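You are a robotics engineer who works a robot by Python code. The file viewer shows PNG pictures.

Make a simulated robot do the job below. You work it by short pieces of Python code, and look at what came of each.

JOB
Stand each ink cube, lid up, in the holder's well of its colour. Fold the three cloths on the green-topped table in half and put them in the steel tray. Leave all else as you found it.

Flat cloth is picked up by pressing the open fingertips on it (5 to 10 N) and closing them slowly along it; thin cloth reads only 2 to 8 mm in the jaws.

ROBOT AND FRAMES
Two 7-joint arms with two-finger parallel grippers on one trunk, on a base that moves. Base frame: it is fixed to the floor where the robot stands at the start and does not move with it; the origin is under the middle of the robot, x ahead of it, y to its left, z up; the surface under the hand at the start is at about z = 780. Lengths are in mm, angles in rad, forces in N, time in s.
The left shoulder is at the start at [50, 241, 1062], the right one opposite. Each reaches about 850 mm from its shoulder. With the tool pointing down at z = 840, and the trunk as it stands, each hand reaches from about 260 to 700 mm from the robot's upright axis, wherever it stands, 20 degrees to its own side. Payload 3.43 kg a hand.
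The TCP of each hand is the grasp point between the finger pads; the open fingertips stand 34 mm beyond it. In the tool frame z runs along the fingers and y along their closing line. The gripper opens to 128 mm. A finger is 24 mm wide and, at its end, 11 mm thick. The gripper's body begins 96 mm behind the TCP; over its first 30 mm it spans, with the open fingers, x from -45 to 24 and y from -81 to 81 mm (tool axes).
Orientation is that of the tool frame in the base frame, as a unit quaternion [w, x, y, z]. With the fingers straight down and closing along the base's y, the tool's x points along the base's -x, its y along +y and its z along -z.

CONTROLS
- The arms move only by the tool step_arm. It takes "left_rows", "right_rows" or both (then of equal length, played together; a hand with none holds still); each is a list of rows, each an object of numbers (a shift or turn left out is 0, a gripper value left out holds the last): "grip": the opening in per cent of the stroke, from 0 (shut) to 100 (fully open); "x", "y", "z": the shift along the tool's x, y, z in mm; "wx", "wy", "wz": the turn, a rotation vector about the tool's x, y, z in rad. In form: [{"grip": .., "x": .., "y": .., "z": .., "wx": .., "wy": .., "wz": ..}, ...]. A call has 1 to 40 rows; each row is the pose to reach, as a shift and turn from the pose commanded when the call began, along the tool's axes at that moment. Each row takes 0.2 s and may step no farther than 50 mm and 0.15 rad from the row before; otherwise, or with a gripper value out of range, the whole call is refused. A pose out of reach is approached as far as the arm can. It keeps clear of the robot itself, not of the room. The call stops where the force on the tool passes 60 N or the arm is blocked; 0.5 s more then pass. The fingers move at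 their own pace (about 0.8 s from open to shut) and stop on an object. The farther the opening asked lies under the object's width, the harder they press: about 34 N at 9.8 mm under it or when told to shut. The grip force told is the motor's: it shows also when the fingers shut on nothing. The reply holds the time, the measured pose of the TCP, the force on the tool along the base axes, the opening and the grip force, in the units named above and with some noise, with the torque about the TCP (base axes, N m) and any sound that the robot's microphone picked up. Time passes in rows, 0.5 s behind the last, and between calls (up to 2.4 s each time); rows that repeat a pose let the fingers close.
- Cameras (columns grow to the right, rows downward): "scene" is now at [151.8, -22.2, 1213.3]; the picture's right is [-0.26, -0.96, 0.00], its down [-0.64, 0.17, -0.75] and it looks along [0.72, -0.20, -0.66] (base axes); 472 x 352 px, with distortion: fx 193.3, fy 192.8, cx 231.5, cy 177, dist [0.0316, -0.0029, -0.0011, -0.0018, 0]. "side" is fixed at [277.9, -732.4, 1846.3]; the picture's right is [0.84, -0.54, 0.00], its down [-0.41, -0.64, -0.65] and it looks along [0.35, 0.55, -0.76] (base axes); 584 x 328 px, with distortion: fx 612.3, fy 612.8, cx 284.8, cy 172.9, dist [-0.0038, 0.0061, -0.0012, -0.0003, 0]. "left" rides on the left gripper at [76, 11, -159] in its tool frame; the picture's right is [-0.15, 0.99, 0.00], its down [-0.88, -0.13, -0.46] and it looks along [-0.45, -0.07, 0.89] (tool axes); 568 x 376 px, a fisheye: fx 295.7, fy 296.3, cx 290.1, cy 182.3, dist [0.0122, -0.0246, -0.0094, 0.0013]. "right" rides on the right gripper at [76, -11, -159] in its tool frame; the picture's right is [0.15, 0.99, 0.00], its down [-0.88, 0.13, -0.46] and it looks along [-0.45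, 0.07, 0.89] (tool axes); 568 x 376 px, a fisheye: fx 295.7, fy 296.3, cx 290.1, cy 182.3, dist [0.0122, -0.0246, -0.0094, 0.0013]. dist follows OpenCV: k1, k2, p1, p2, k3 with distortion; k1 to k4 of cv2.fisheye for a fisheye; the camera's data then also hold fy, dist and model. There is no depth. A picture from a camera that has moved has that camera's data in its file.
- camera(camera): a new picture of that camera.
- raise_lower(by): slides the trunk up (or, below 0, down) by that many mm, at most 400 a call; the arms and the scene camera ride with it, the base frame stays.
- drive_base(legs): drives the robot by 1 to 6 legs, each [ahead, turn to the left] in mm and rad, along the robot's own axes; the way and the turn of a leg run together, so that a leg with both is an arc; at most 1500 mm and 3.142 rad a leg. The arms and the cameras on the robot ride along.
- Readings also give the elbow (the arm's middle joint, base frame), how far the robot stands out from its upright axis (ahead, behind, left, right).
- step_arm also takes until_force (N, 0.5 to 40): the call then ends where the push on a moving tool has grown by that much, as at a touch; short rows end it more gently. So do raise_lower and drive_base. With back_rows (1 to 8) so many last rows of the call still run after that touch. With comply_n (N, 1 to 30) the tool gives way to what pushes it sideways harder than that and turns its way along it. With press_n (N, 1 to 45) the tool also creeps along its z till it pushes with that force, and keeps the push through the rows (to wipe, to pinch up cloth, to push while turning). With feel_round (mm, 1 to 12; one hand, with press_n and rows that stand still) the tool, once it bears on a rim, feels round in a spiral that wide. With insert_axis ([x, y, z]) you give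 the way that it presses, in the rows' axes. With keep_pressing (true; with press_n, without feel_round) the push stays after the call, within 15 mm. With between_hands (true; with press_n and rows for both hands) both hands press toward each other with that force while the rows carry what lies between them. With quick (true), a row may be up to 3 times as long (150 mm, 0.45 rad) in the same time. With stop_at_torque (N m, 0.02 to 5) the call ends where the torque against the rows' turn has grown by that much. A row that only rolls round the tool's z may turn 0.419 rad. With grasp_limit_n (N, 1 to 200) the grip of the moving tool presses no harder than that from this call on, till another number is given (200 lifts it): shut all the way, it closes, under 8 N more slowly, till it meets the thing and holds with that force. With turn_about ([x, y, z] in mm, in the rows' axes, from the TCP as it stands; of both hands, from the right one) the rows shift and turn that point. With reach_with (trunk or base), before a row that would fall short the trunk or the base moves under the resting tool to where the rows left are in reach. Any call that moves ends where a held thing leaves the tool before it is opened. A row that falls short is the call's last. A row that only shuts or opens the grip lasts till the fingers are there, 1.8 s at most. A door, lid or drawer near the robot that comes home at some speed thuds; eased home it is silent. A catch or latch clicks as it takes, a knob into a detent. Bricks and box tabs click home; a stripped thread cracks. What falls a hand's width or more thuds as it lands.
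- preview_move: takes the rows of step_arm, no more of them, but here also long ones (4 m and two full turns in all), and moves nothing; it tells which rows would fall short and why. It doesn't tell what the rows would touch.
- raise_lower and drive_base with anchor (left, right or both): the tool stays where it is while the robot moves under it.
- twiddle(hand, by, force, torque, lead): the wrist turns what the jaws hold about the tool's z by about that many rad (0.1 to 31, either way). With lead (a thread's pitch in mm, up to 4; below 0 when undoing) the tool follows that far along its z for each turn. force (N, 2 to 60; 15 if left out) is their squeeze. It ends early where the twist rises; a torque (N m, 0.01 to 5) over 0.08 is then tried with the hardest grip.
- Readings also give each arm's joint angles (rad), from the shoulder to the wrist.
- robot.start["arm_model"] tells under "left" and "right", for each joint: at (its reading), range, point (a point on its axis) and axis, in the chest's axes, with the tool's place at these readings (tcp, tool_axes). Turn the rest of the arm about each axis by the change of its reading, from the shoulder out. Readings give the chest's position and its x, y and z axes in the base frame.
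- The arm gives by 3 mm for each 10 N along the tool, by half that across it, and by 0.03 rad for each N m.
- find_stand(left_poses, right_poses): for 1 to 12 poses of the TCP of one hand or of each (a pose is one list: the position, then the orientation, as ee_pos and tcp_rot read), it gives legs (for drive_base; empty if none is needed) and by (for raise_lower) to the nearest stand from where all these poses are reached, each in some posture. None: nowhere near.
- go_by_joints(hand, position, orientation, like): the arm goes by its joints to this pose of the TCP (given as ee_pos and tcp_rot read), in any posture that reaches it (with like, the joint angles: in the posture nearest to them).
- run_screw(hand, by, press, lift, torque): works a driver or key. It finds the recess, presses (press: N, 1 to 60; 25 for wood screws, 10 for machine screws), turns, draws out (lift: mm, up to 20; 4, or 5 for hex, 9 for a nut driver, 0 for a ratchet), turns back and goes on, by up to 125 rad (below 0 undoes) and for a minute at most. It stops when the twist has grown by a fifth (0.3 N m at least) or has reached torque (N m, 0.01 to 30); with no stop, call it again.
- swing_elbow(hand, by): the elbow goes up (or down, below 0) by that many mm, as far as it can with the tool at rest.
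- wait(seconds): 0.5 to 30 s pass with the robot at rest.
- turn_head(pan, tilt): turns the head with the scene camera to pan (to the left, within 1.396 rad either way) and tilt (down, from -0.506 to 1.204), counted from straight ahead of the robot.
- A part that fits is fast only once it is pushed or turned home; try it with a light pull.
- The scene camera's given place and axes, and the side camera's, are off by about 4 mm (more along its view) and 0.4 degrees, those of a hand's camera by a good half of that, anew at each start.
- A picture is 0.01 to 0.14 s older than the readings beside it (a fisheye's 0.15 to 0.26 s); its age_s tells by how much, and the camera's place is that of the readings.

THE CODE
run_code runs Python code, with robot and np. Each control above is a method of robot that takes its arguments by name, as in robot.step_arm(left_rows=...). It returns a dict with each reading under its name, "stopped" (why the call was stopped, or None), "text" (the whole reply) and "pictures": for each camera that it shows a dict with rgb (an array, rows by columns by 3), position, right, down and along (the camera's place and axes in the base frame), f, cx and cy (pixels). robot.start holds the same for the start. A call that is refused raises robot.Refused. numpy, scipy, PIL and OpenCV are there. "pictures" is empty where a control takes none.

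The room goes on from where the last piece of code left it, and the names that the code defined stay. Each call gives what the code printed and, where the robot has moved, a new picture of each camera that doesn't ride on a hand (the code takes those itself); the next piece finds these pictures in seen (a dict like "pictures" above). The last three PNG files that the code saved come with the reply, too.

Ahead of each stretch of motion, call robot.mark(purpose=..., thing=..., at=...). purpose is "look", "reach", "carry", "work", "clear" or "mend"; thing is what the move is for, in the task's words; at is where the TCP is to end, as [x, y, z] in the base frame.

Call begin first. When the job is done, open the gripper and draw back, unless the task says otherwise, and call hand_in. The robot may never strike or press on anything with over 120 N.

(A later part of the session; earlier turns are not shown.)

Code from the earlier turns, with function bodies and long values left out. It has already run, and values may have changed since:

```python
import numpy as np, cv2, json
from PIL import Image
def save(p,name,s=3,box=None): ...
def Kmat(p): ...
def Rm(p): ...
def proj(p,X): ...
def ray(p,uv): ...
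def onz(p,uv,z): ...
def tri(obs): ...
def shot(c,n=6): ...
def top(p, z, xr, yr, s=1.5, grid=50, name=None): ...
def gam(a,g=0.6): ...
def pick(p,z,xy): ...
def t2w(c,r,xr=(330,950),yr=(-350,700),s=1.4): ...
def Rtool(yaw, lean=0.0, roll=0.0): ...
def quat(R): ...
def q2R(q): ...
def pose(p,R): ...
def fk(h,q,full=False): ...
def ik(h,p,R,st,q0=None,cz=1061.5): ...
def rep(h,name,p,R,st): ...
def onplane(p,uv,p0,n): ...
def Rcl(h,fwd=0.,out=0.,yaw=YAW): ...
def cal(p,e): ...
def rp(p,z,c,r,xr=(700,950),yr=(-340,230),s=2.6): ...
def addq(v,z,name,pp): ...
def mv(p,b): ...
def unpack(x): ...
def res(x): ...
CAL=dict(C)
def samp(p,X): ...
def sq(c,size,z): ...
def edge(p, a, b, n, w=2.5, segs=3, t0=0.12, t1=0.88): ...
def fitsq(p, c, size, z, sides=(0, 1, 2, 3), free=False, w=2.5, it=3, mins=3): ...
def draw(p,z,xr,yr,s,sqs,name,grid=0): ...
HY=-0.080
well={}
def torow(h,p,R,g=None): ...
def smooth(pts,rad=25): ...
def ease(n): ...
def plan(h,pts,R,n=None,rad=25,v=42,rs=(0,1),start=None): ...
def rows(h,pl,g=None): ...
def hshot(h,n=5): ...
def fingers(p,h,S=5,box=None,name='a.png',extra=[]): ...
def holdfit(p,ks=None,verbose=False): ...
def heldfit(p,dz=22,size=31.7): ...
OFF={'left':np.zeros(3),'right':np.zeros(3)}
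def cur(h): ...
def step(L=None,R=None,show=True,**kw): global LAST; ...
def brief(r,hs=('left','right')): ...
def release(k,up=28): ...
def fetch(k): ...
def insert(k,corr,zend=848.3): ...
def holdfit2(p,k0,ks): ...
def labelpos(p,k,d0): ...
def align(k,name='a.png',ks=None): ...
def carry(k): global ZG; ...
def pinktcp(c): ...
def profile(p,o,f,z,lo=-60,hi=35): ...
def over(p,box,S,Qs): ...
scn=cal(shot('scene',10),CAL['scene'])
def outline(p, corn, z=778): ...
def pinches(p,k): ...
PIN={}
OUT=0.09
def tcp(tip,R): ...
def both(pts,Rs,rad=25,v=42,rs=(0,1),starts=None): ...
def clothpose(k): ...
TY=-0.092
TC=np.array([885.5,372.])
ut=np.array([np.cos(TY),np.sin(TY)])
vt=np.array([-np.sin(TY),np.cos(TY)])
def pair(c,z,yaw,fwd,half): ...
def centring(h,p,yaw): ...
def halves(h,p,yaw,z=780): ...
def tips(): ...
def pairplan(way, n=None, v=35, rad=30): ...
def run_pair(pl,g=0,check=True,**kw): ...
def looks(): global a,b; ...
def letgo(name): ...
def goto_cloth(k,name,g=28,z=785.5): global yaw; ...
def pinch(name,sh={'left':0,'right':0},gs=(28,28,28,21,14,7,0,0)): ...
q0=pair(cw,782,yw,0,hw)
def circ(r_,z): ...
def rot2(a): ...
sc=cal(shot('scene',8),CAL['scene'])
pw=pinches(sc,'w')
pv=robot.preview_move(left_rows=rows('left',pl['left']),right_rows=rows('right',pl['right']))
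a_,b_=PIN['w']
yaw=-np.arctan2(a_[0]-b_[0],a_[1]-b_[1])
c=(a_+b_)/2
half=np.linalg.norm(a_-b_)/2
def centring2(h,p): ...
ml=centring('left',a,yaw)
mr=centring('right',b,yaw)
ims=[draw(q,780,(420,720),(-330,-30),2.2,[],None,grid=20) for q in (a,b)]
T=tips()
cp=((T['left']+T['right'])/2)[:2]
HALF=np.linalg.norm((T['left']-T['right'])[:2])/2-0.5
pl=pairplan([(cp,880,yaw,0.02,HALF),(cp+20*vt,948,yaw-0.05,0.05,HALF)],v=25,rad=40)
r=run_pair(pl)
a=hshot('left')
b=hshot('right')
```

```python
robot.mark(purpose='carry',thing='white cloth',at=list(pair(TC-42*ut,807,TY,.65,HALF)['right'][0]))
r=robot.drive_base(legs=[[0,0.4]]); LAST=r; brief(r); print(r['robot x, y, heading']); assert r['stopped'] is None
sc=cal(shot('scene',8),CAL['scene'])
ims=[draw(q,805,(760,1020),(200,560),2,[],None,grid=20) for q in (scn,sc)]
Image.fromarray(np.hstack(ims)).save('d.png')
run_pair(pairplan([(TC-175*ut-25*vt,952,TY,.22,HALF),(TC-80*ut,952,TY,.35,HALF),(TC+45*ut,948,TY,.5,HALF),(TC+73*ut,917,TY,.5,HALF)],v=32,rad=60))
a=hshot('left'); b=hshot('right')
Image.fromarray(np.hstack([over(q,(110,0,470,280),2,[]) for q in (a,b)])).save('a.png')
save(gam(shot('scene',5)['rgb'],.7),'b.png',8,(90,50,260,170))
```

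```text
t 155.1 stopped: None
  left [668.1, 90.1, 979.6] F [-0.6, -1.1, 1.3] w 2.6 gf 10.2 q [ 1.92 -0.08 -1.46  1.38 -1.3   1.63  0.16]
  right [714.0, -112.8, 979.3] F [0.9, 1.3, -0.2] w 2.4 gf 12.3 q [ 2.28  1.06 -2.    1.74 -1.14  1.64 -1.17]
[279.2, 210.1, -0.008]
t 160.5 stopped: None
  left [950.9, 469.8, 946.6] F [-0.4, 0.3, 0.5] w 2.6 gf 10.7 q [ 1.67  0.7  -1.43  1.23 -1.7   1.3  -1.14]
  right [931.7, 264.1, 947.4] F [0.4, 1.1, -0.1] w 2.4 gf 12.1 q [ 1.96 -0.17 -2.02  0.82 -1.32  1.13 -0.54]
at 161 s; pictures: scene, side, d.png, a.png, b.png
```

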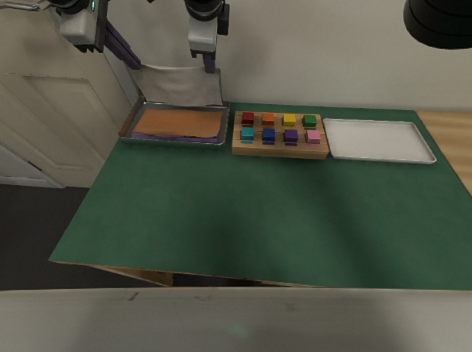

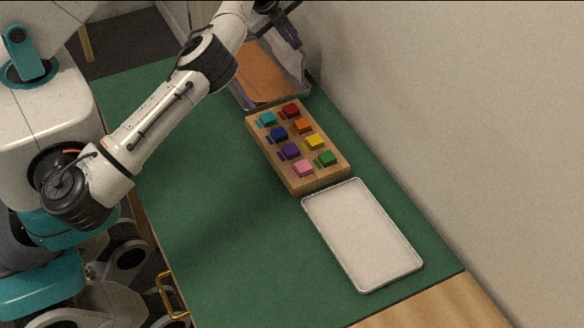

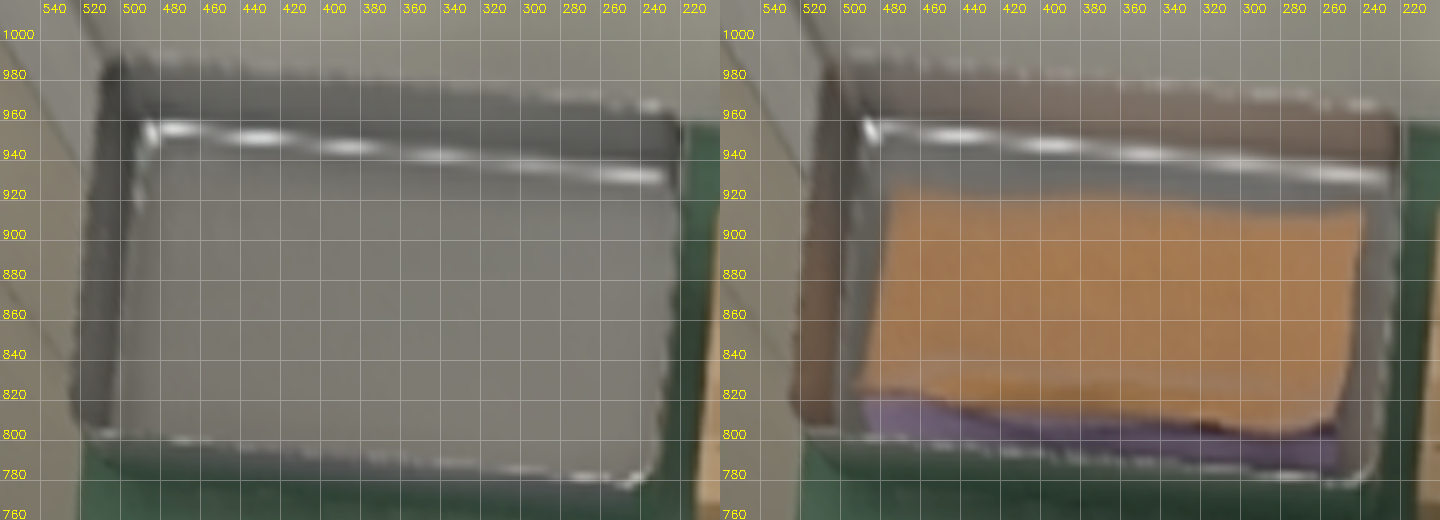

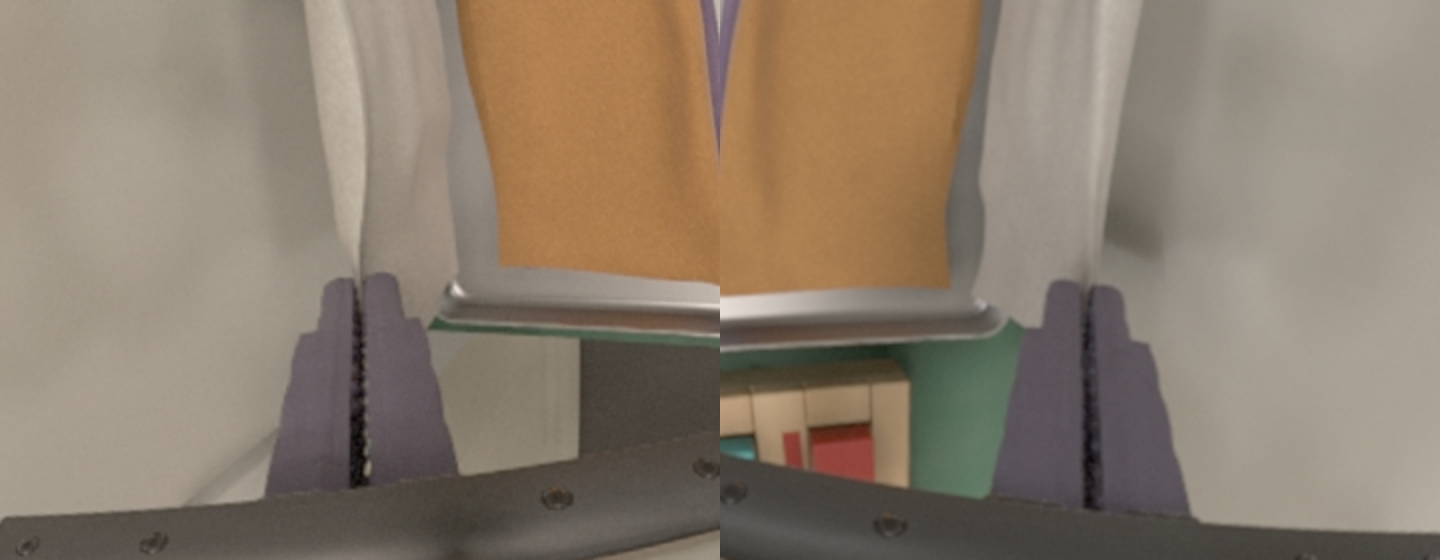

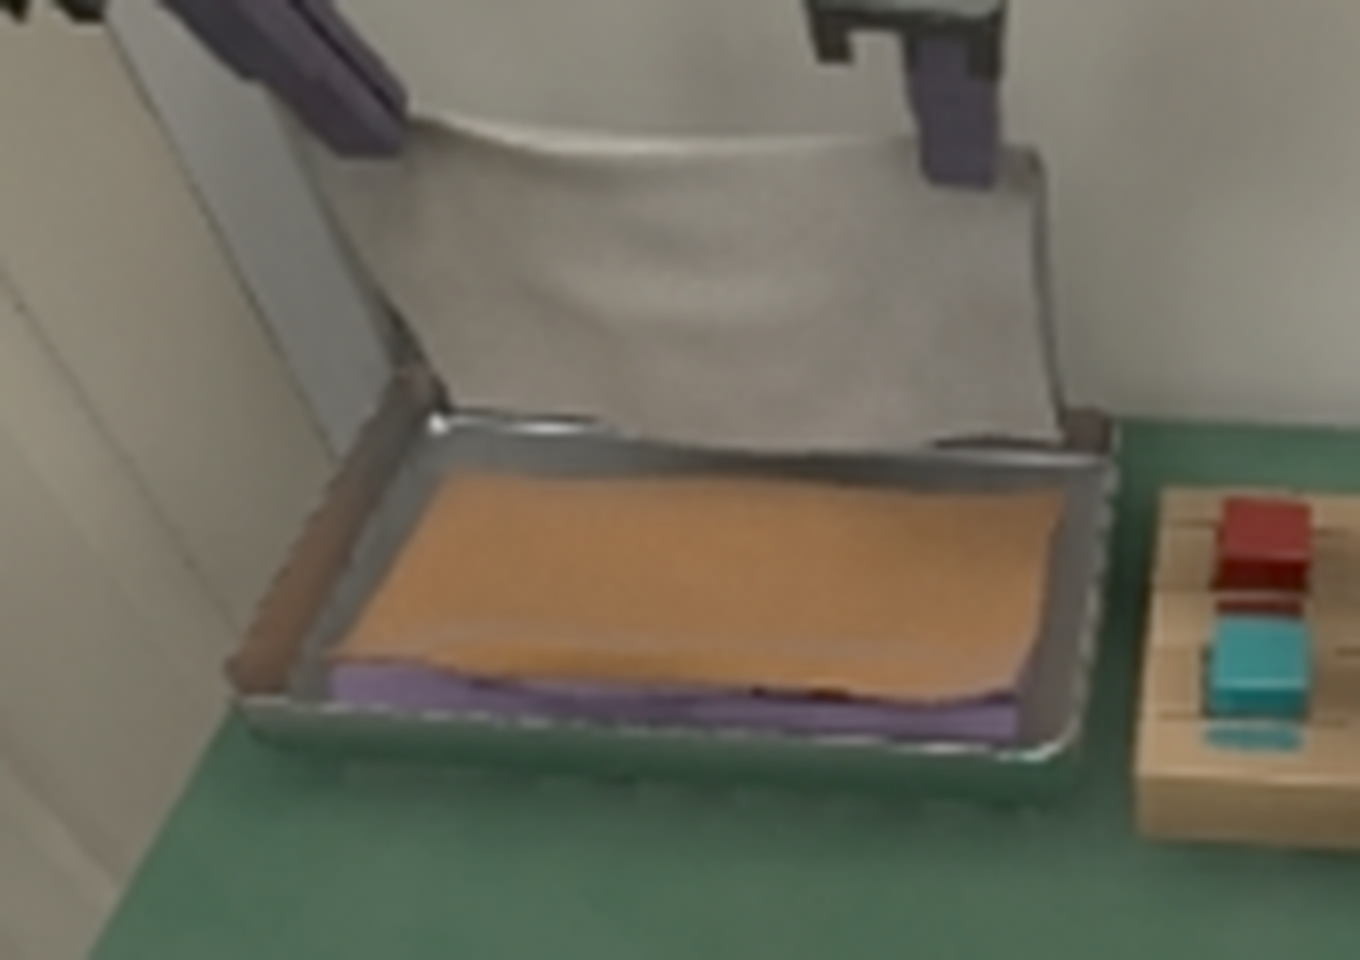

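```python
run_pair(pairplan([(TC+62*ut,899,TY,.51,HALF),(TC+30*ut,887,TY,.54,HALF),(TC-11*ut,853,TY,.6,HALF),(TC-40*ut,806,TY,.65,HALF)],v=18,rad=22))
looks()
```

```text
t 163.6 stopped: None
  left [834.6, 480.6, 832.5] F [0.8, -2.2, 2.3] w 2.6 gf 9.9 q [ 1.41  1.14 -1.51  1.96 -2.08  0.99 -0.73]
  right [816.1, 275.4, 832.5] F [0.5, 1.2, -0.4] w 2.4 gf 11.6 q [ 2.   -0.12 -2.17  1.57 -1.85  0.98  0.34]
at 164 s; pictures: scene, side, a.png, b.png, c.png
```

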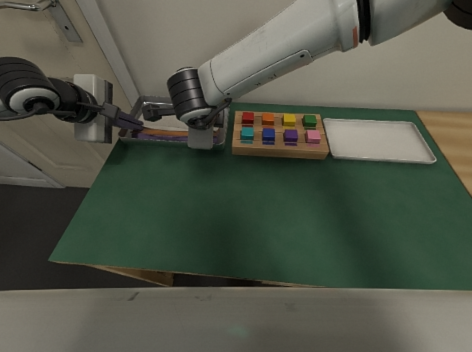

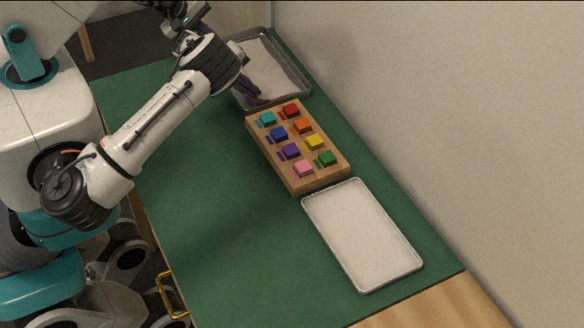

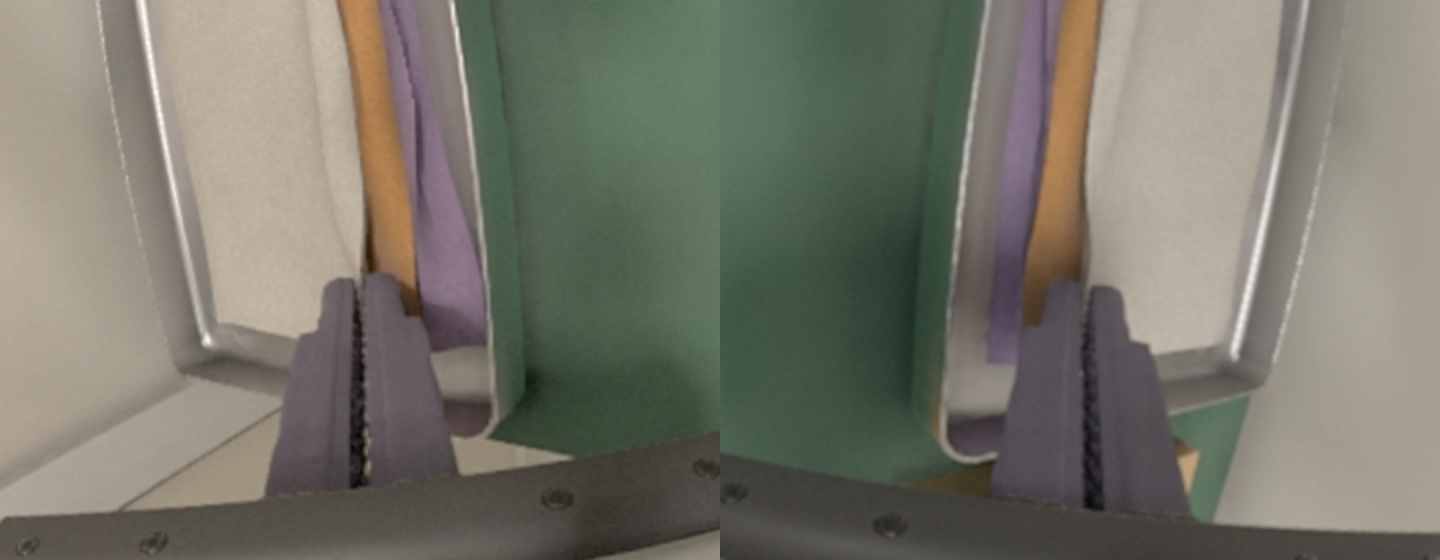

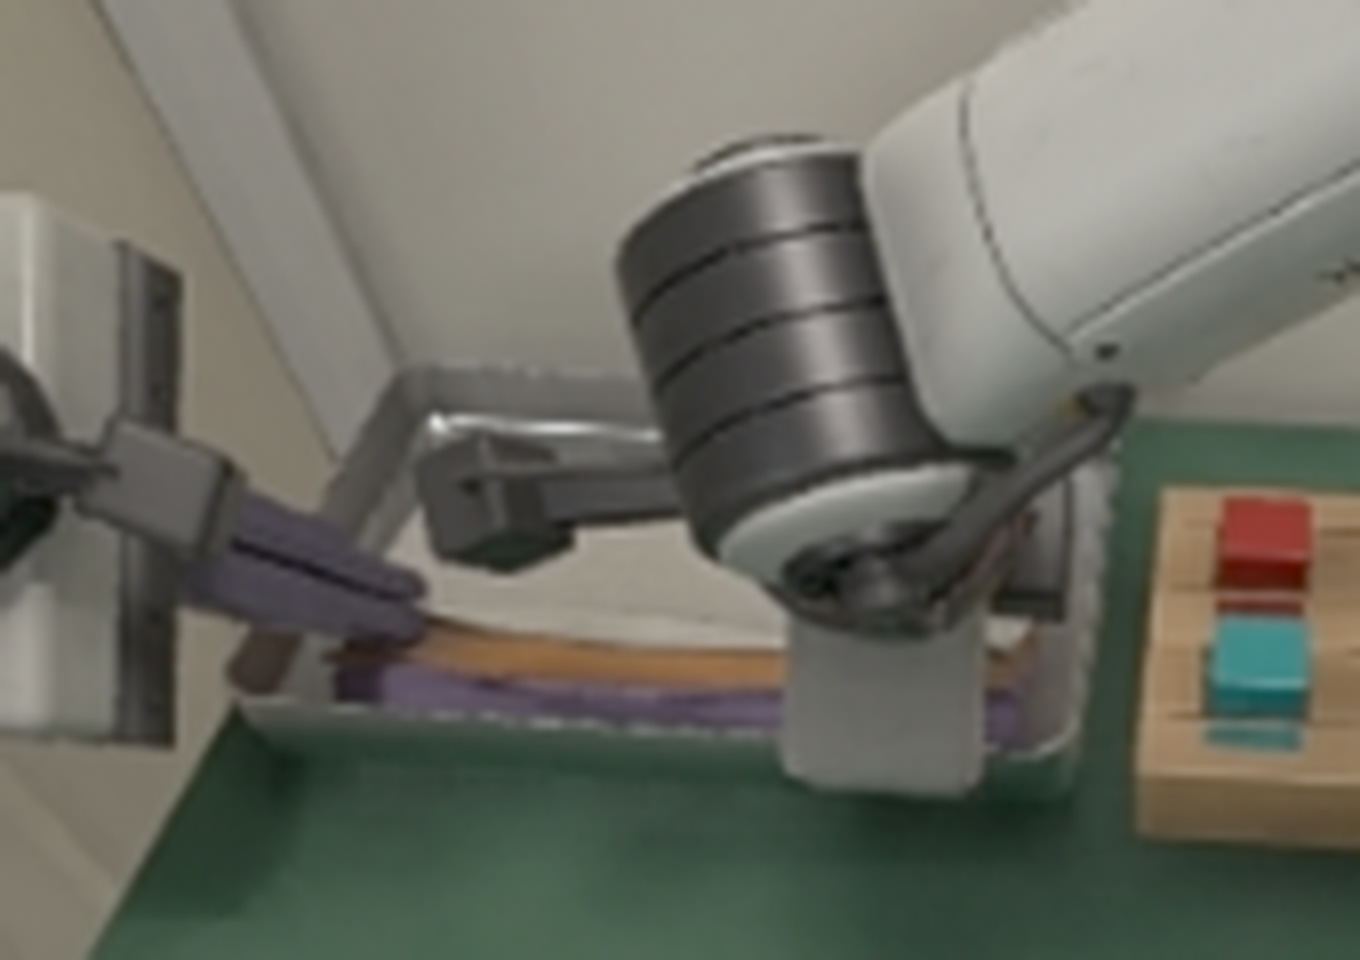

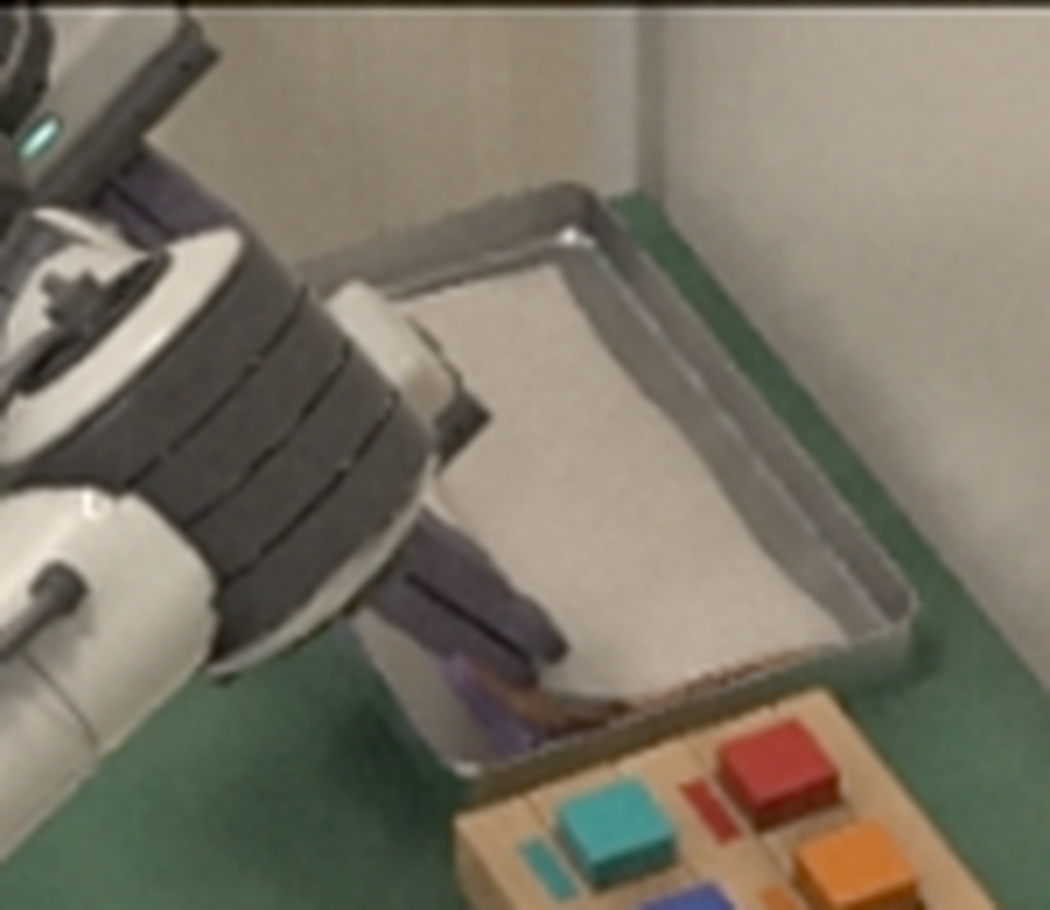

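```python
ends={'left':np.array([670,560,965.]),'right':np.array([640,-60,965.])}
robot.mark(purpose='clear',thing='white cloth',at=list(ends['right']))
rw={}; n=None
for h in('right','left'):
    p0,R0=cur(h); first=[(p0-d*R0[:,2],R0) for d in (0,8,22,42)]
    st=first[-1]; rest=plan(h,[p0-100*R0[:,2],ends[h]],Rcl(h,0.25,OUT,TY),n=n,start=st,rad=45,v=45,rs=(.15,1)); n=len(rest)
    g=[14]*6+[100]*(len(rest)-2)
    rw[h]=rows(h,first+rest,g)
pv=robot.preview_move(left_rows=rw['left'],right_rows=rw['right']); print(pv['text']); assert 'every row is in reach' in pv['text']
step(L=rw['left'],R=rw['right'])
sc=cal(shot('scene',10),CAL['scene']); sd_=cal(shot('side',10),CAL['side'])
save(gam(sc['rgb'],.7),'a.png',6,(110,80,345,175)); save(gam(sd_['rgb'],.7),'b.png',6,(190,10,380,210))
ims=[draw(q,792,(770,1010),(210,550),2.1,[],None,grid=20) for q in (sc,sd_)]
Image.fromarray(np.hstack(ims)).save('c.png')
for k in well:
    c,e,n=fitsq(sd_,well[k],32,826.5); print(k,(c[:2]-well[k][:2]).round(1),round(c[2]-HY,2),round(e,2),n)
```

```text
every row is in reach
t 167.7 stopped: None
  left [669.2, 559.0, 964.4] F [1.1, -0.1, -0.3] w 127.9 gf 0.1 q [ 1.76  1.44 -1.31  2.1  -1.38  1.68 -0.97]
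  right [640.0, -59.2, 966.1] F [0.4, 2.1, 0.3] w 127.9 gf 0.1 q [ 2.53  1.21 -2.1   2.28 -1.27  1.47 -0.49]
teal [-0.2 -1.9] 0.32 0.8 5
blue [ 0.3 -0.4] -0.12 0.8 5
purple [-1.3 -0.2] -0.02 0.21 8
pink [-0.5  0.8] -0.0 0.29 12
red [-0.8  0.1] -0.02 0.26 12
orange [-0.9  1.9] -0.02 0.22 12
yellow [-0.8  0.2] 0.01 0.18 12
green [-1.2  0.4] 0.0 0.41 12
at 168 s; pictures: scene, side, a.png, b.png, c.png
```

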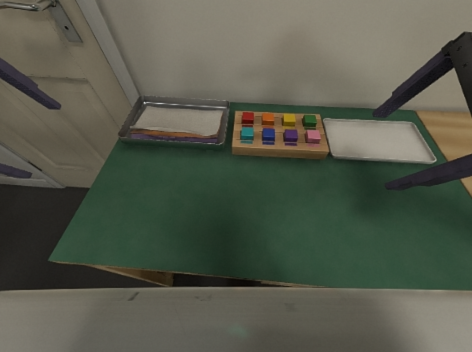

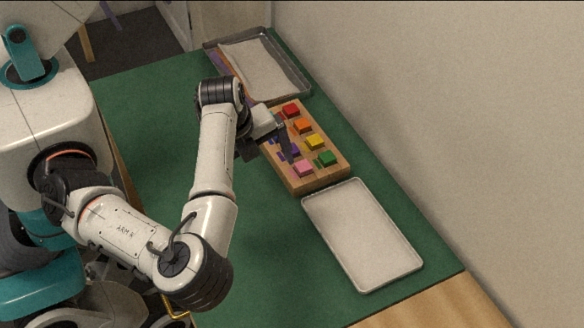

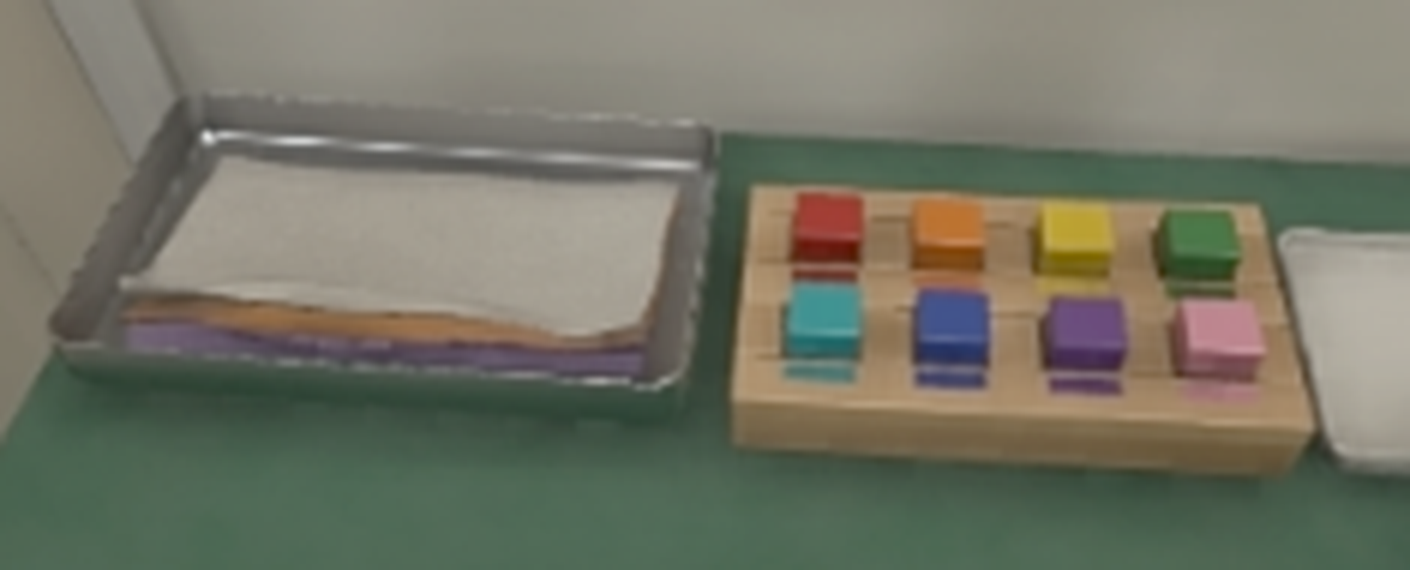

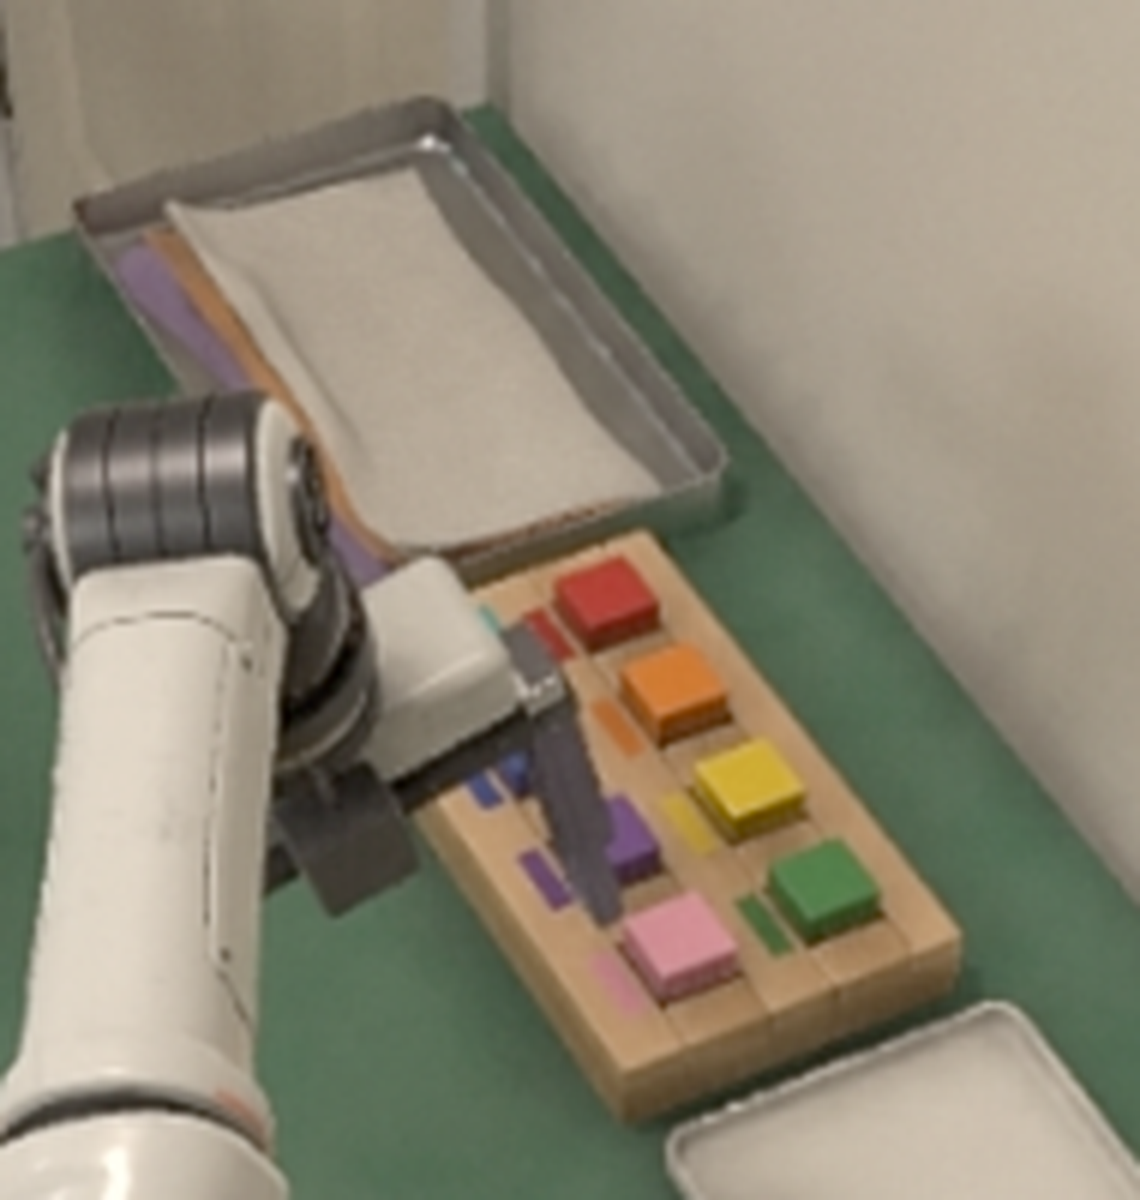

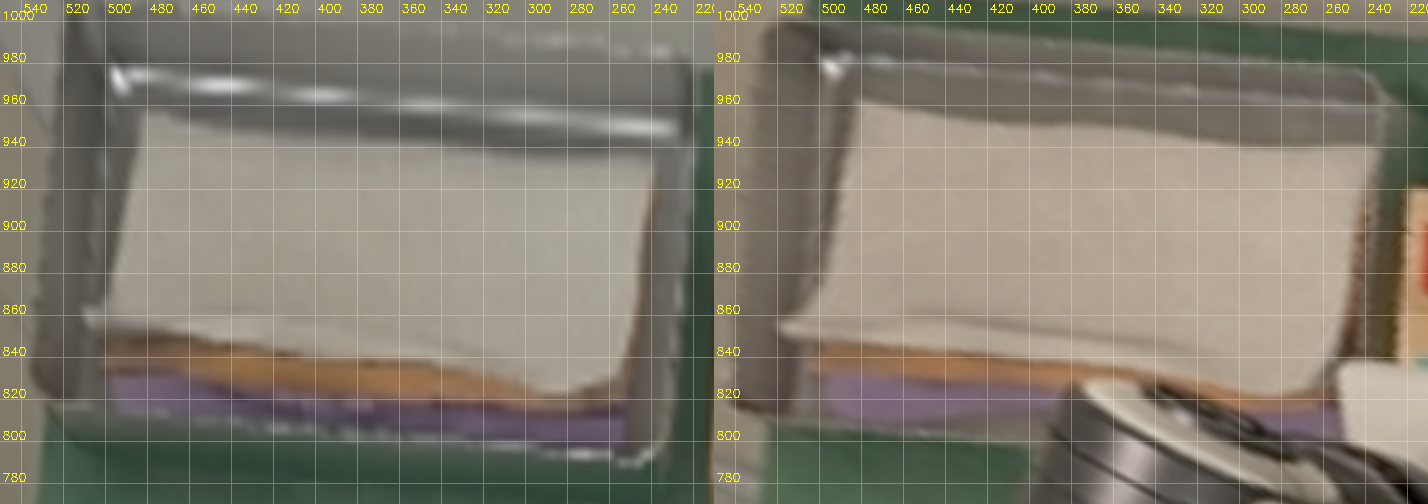

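```python
a=hshot('left',8); b=hshot('right',8)
Image.fromarray(np.hstack([over(sc,(118,95,178,150),12,[]),over(sd_,(198,25,258,80),12,[])])).save('a.png')
save(gam(a['rgb'],.7),'b.png',2.5)
print(tri([(sc,np.array([122,281])/6+[110,80]-.5),(sd_,np.array([167,201])/6+[190,10]-.5)]))
print(tri([(sc,np.array([222,156])/6+[110,80]-.5),(sd_,np.array([416,168])/6+[190,10]-.5)]))
print(tri([(sc,np.array([125,305])/6+[110,80]-.5),(sd_,np.array([146,236])/6+[190,10]-.5)]))
```

```text
(array([843.47947657, 497.91122126, 808.70780037]), [1.3, 1.3])
(array([967.48189222, 488.19519921, 784.52989322]), [0.7, 0.7])
(array([829.89030569, 493.09654747, 802.38232247]), [2.2, 2.2])
at 168 s; pictures: a.png, b.png
```

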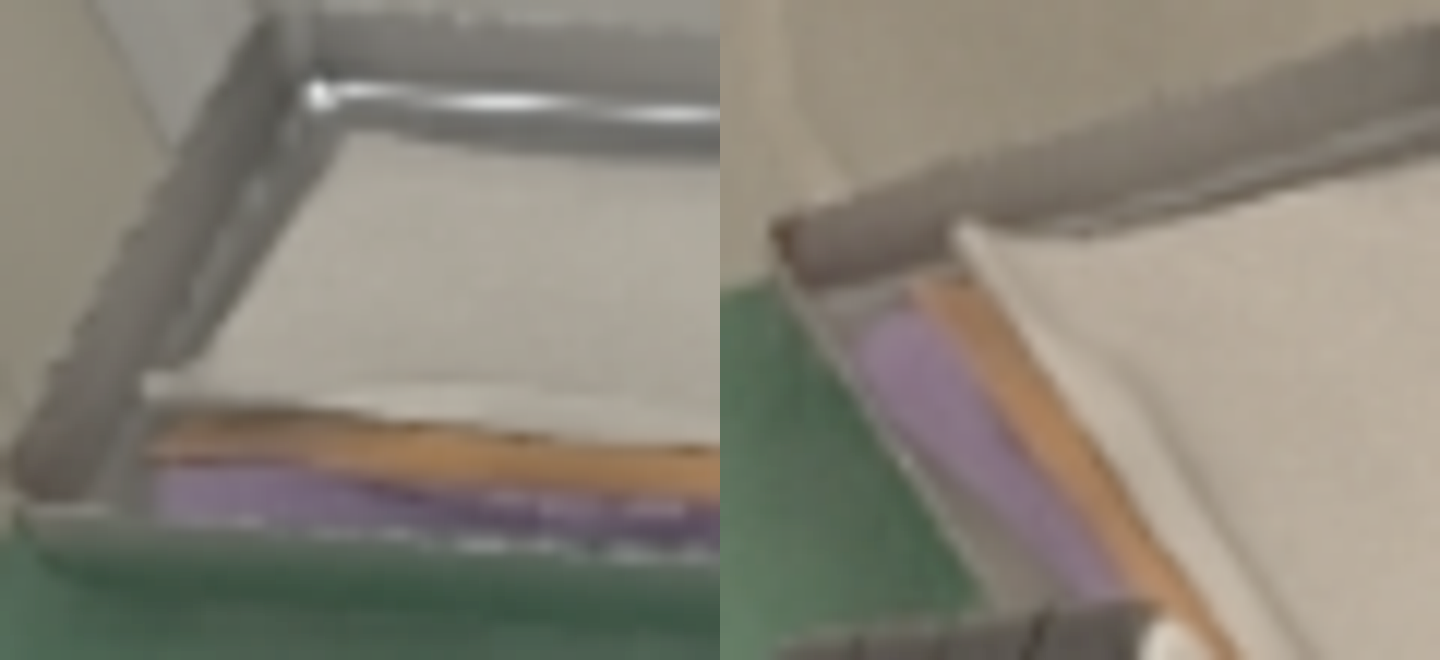

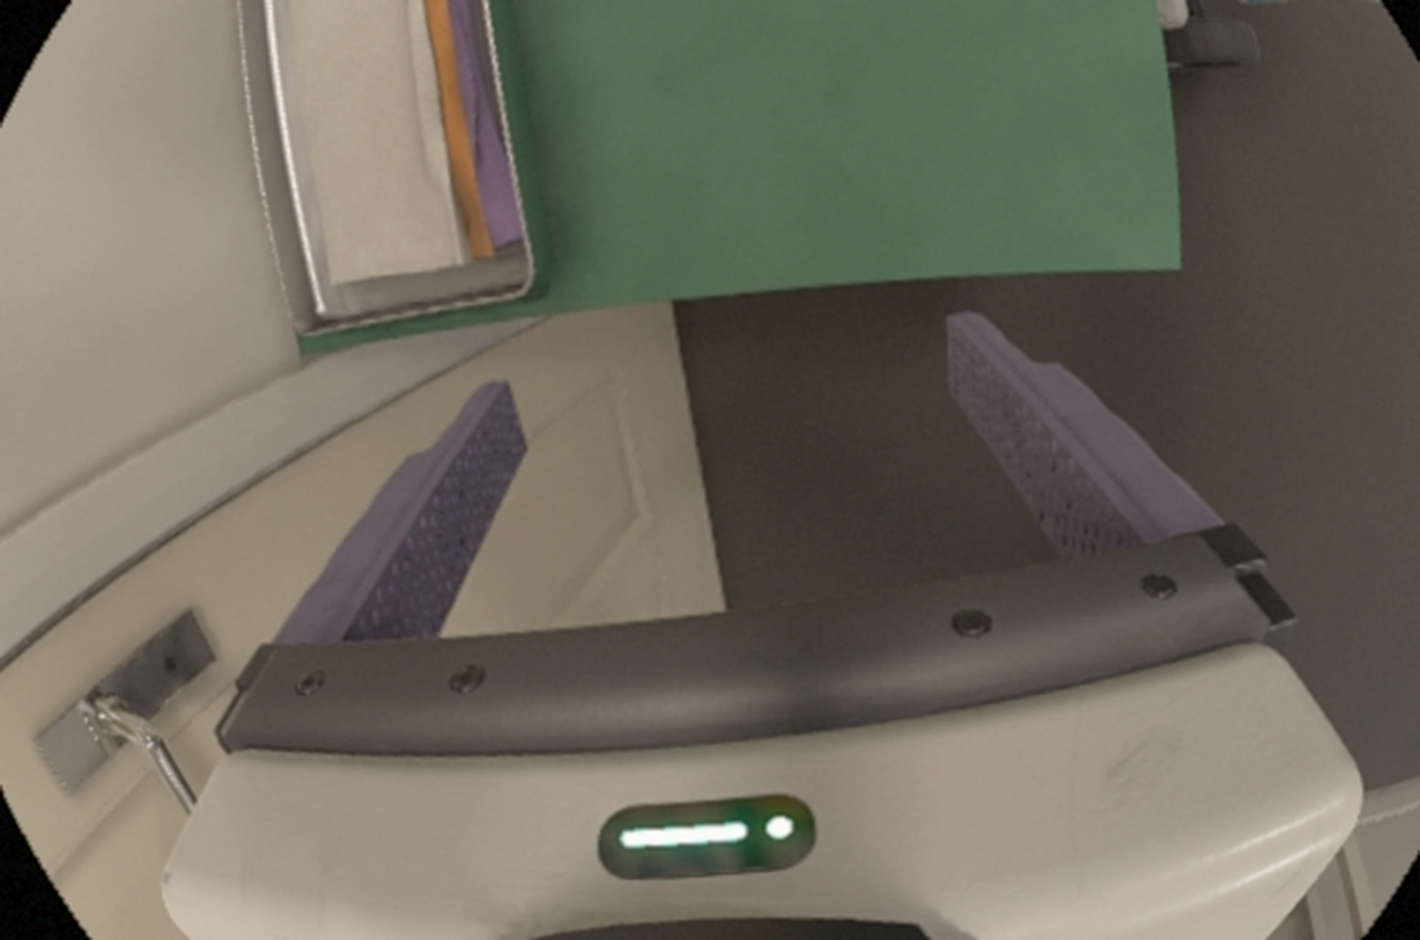

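Request:
hand_in()

```text
Handed in.
```

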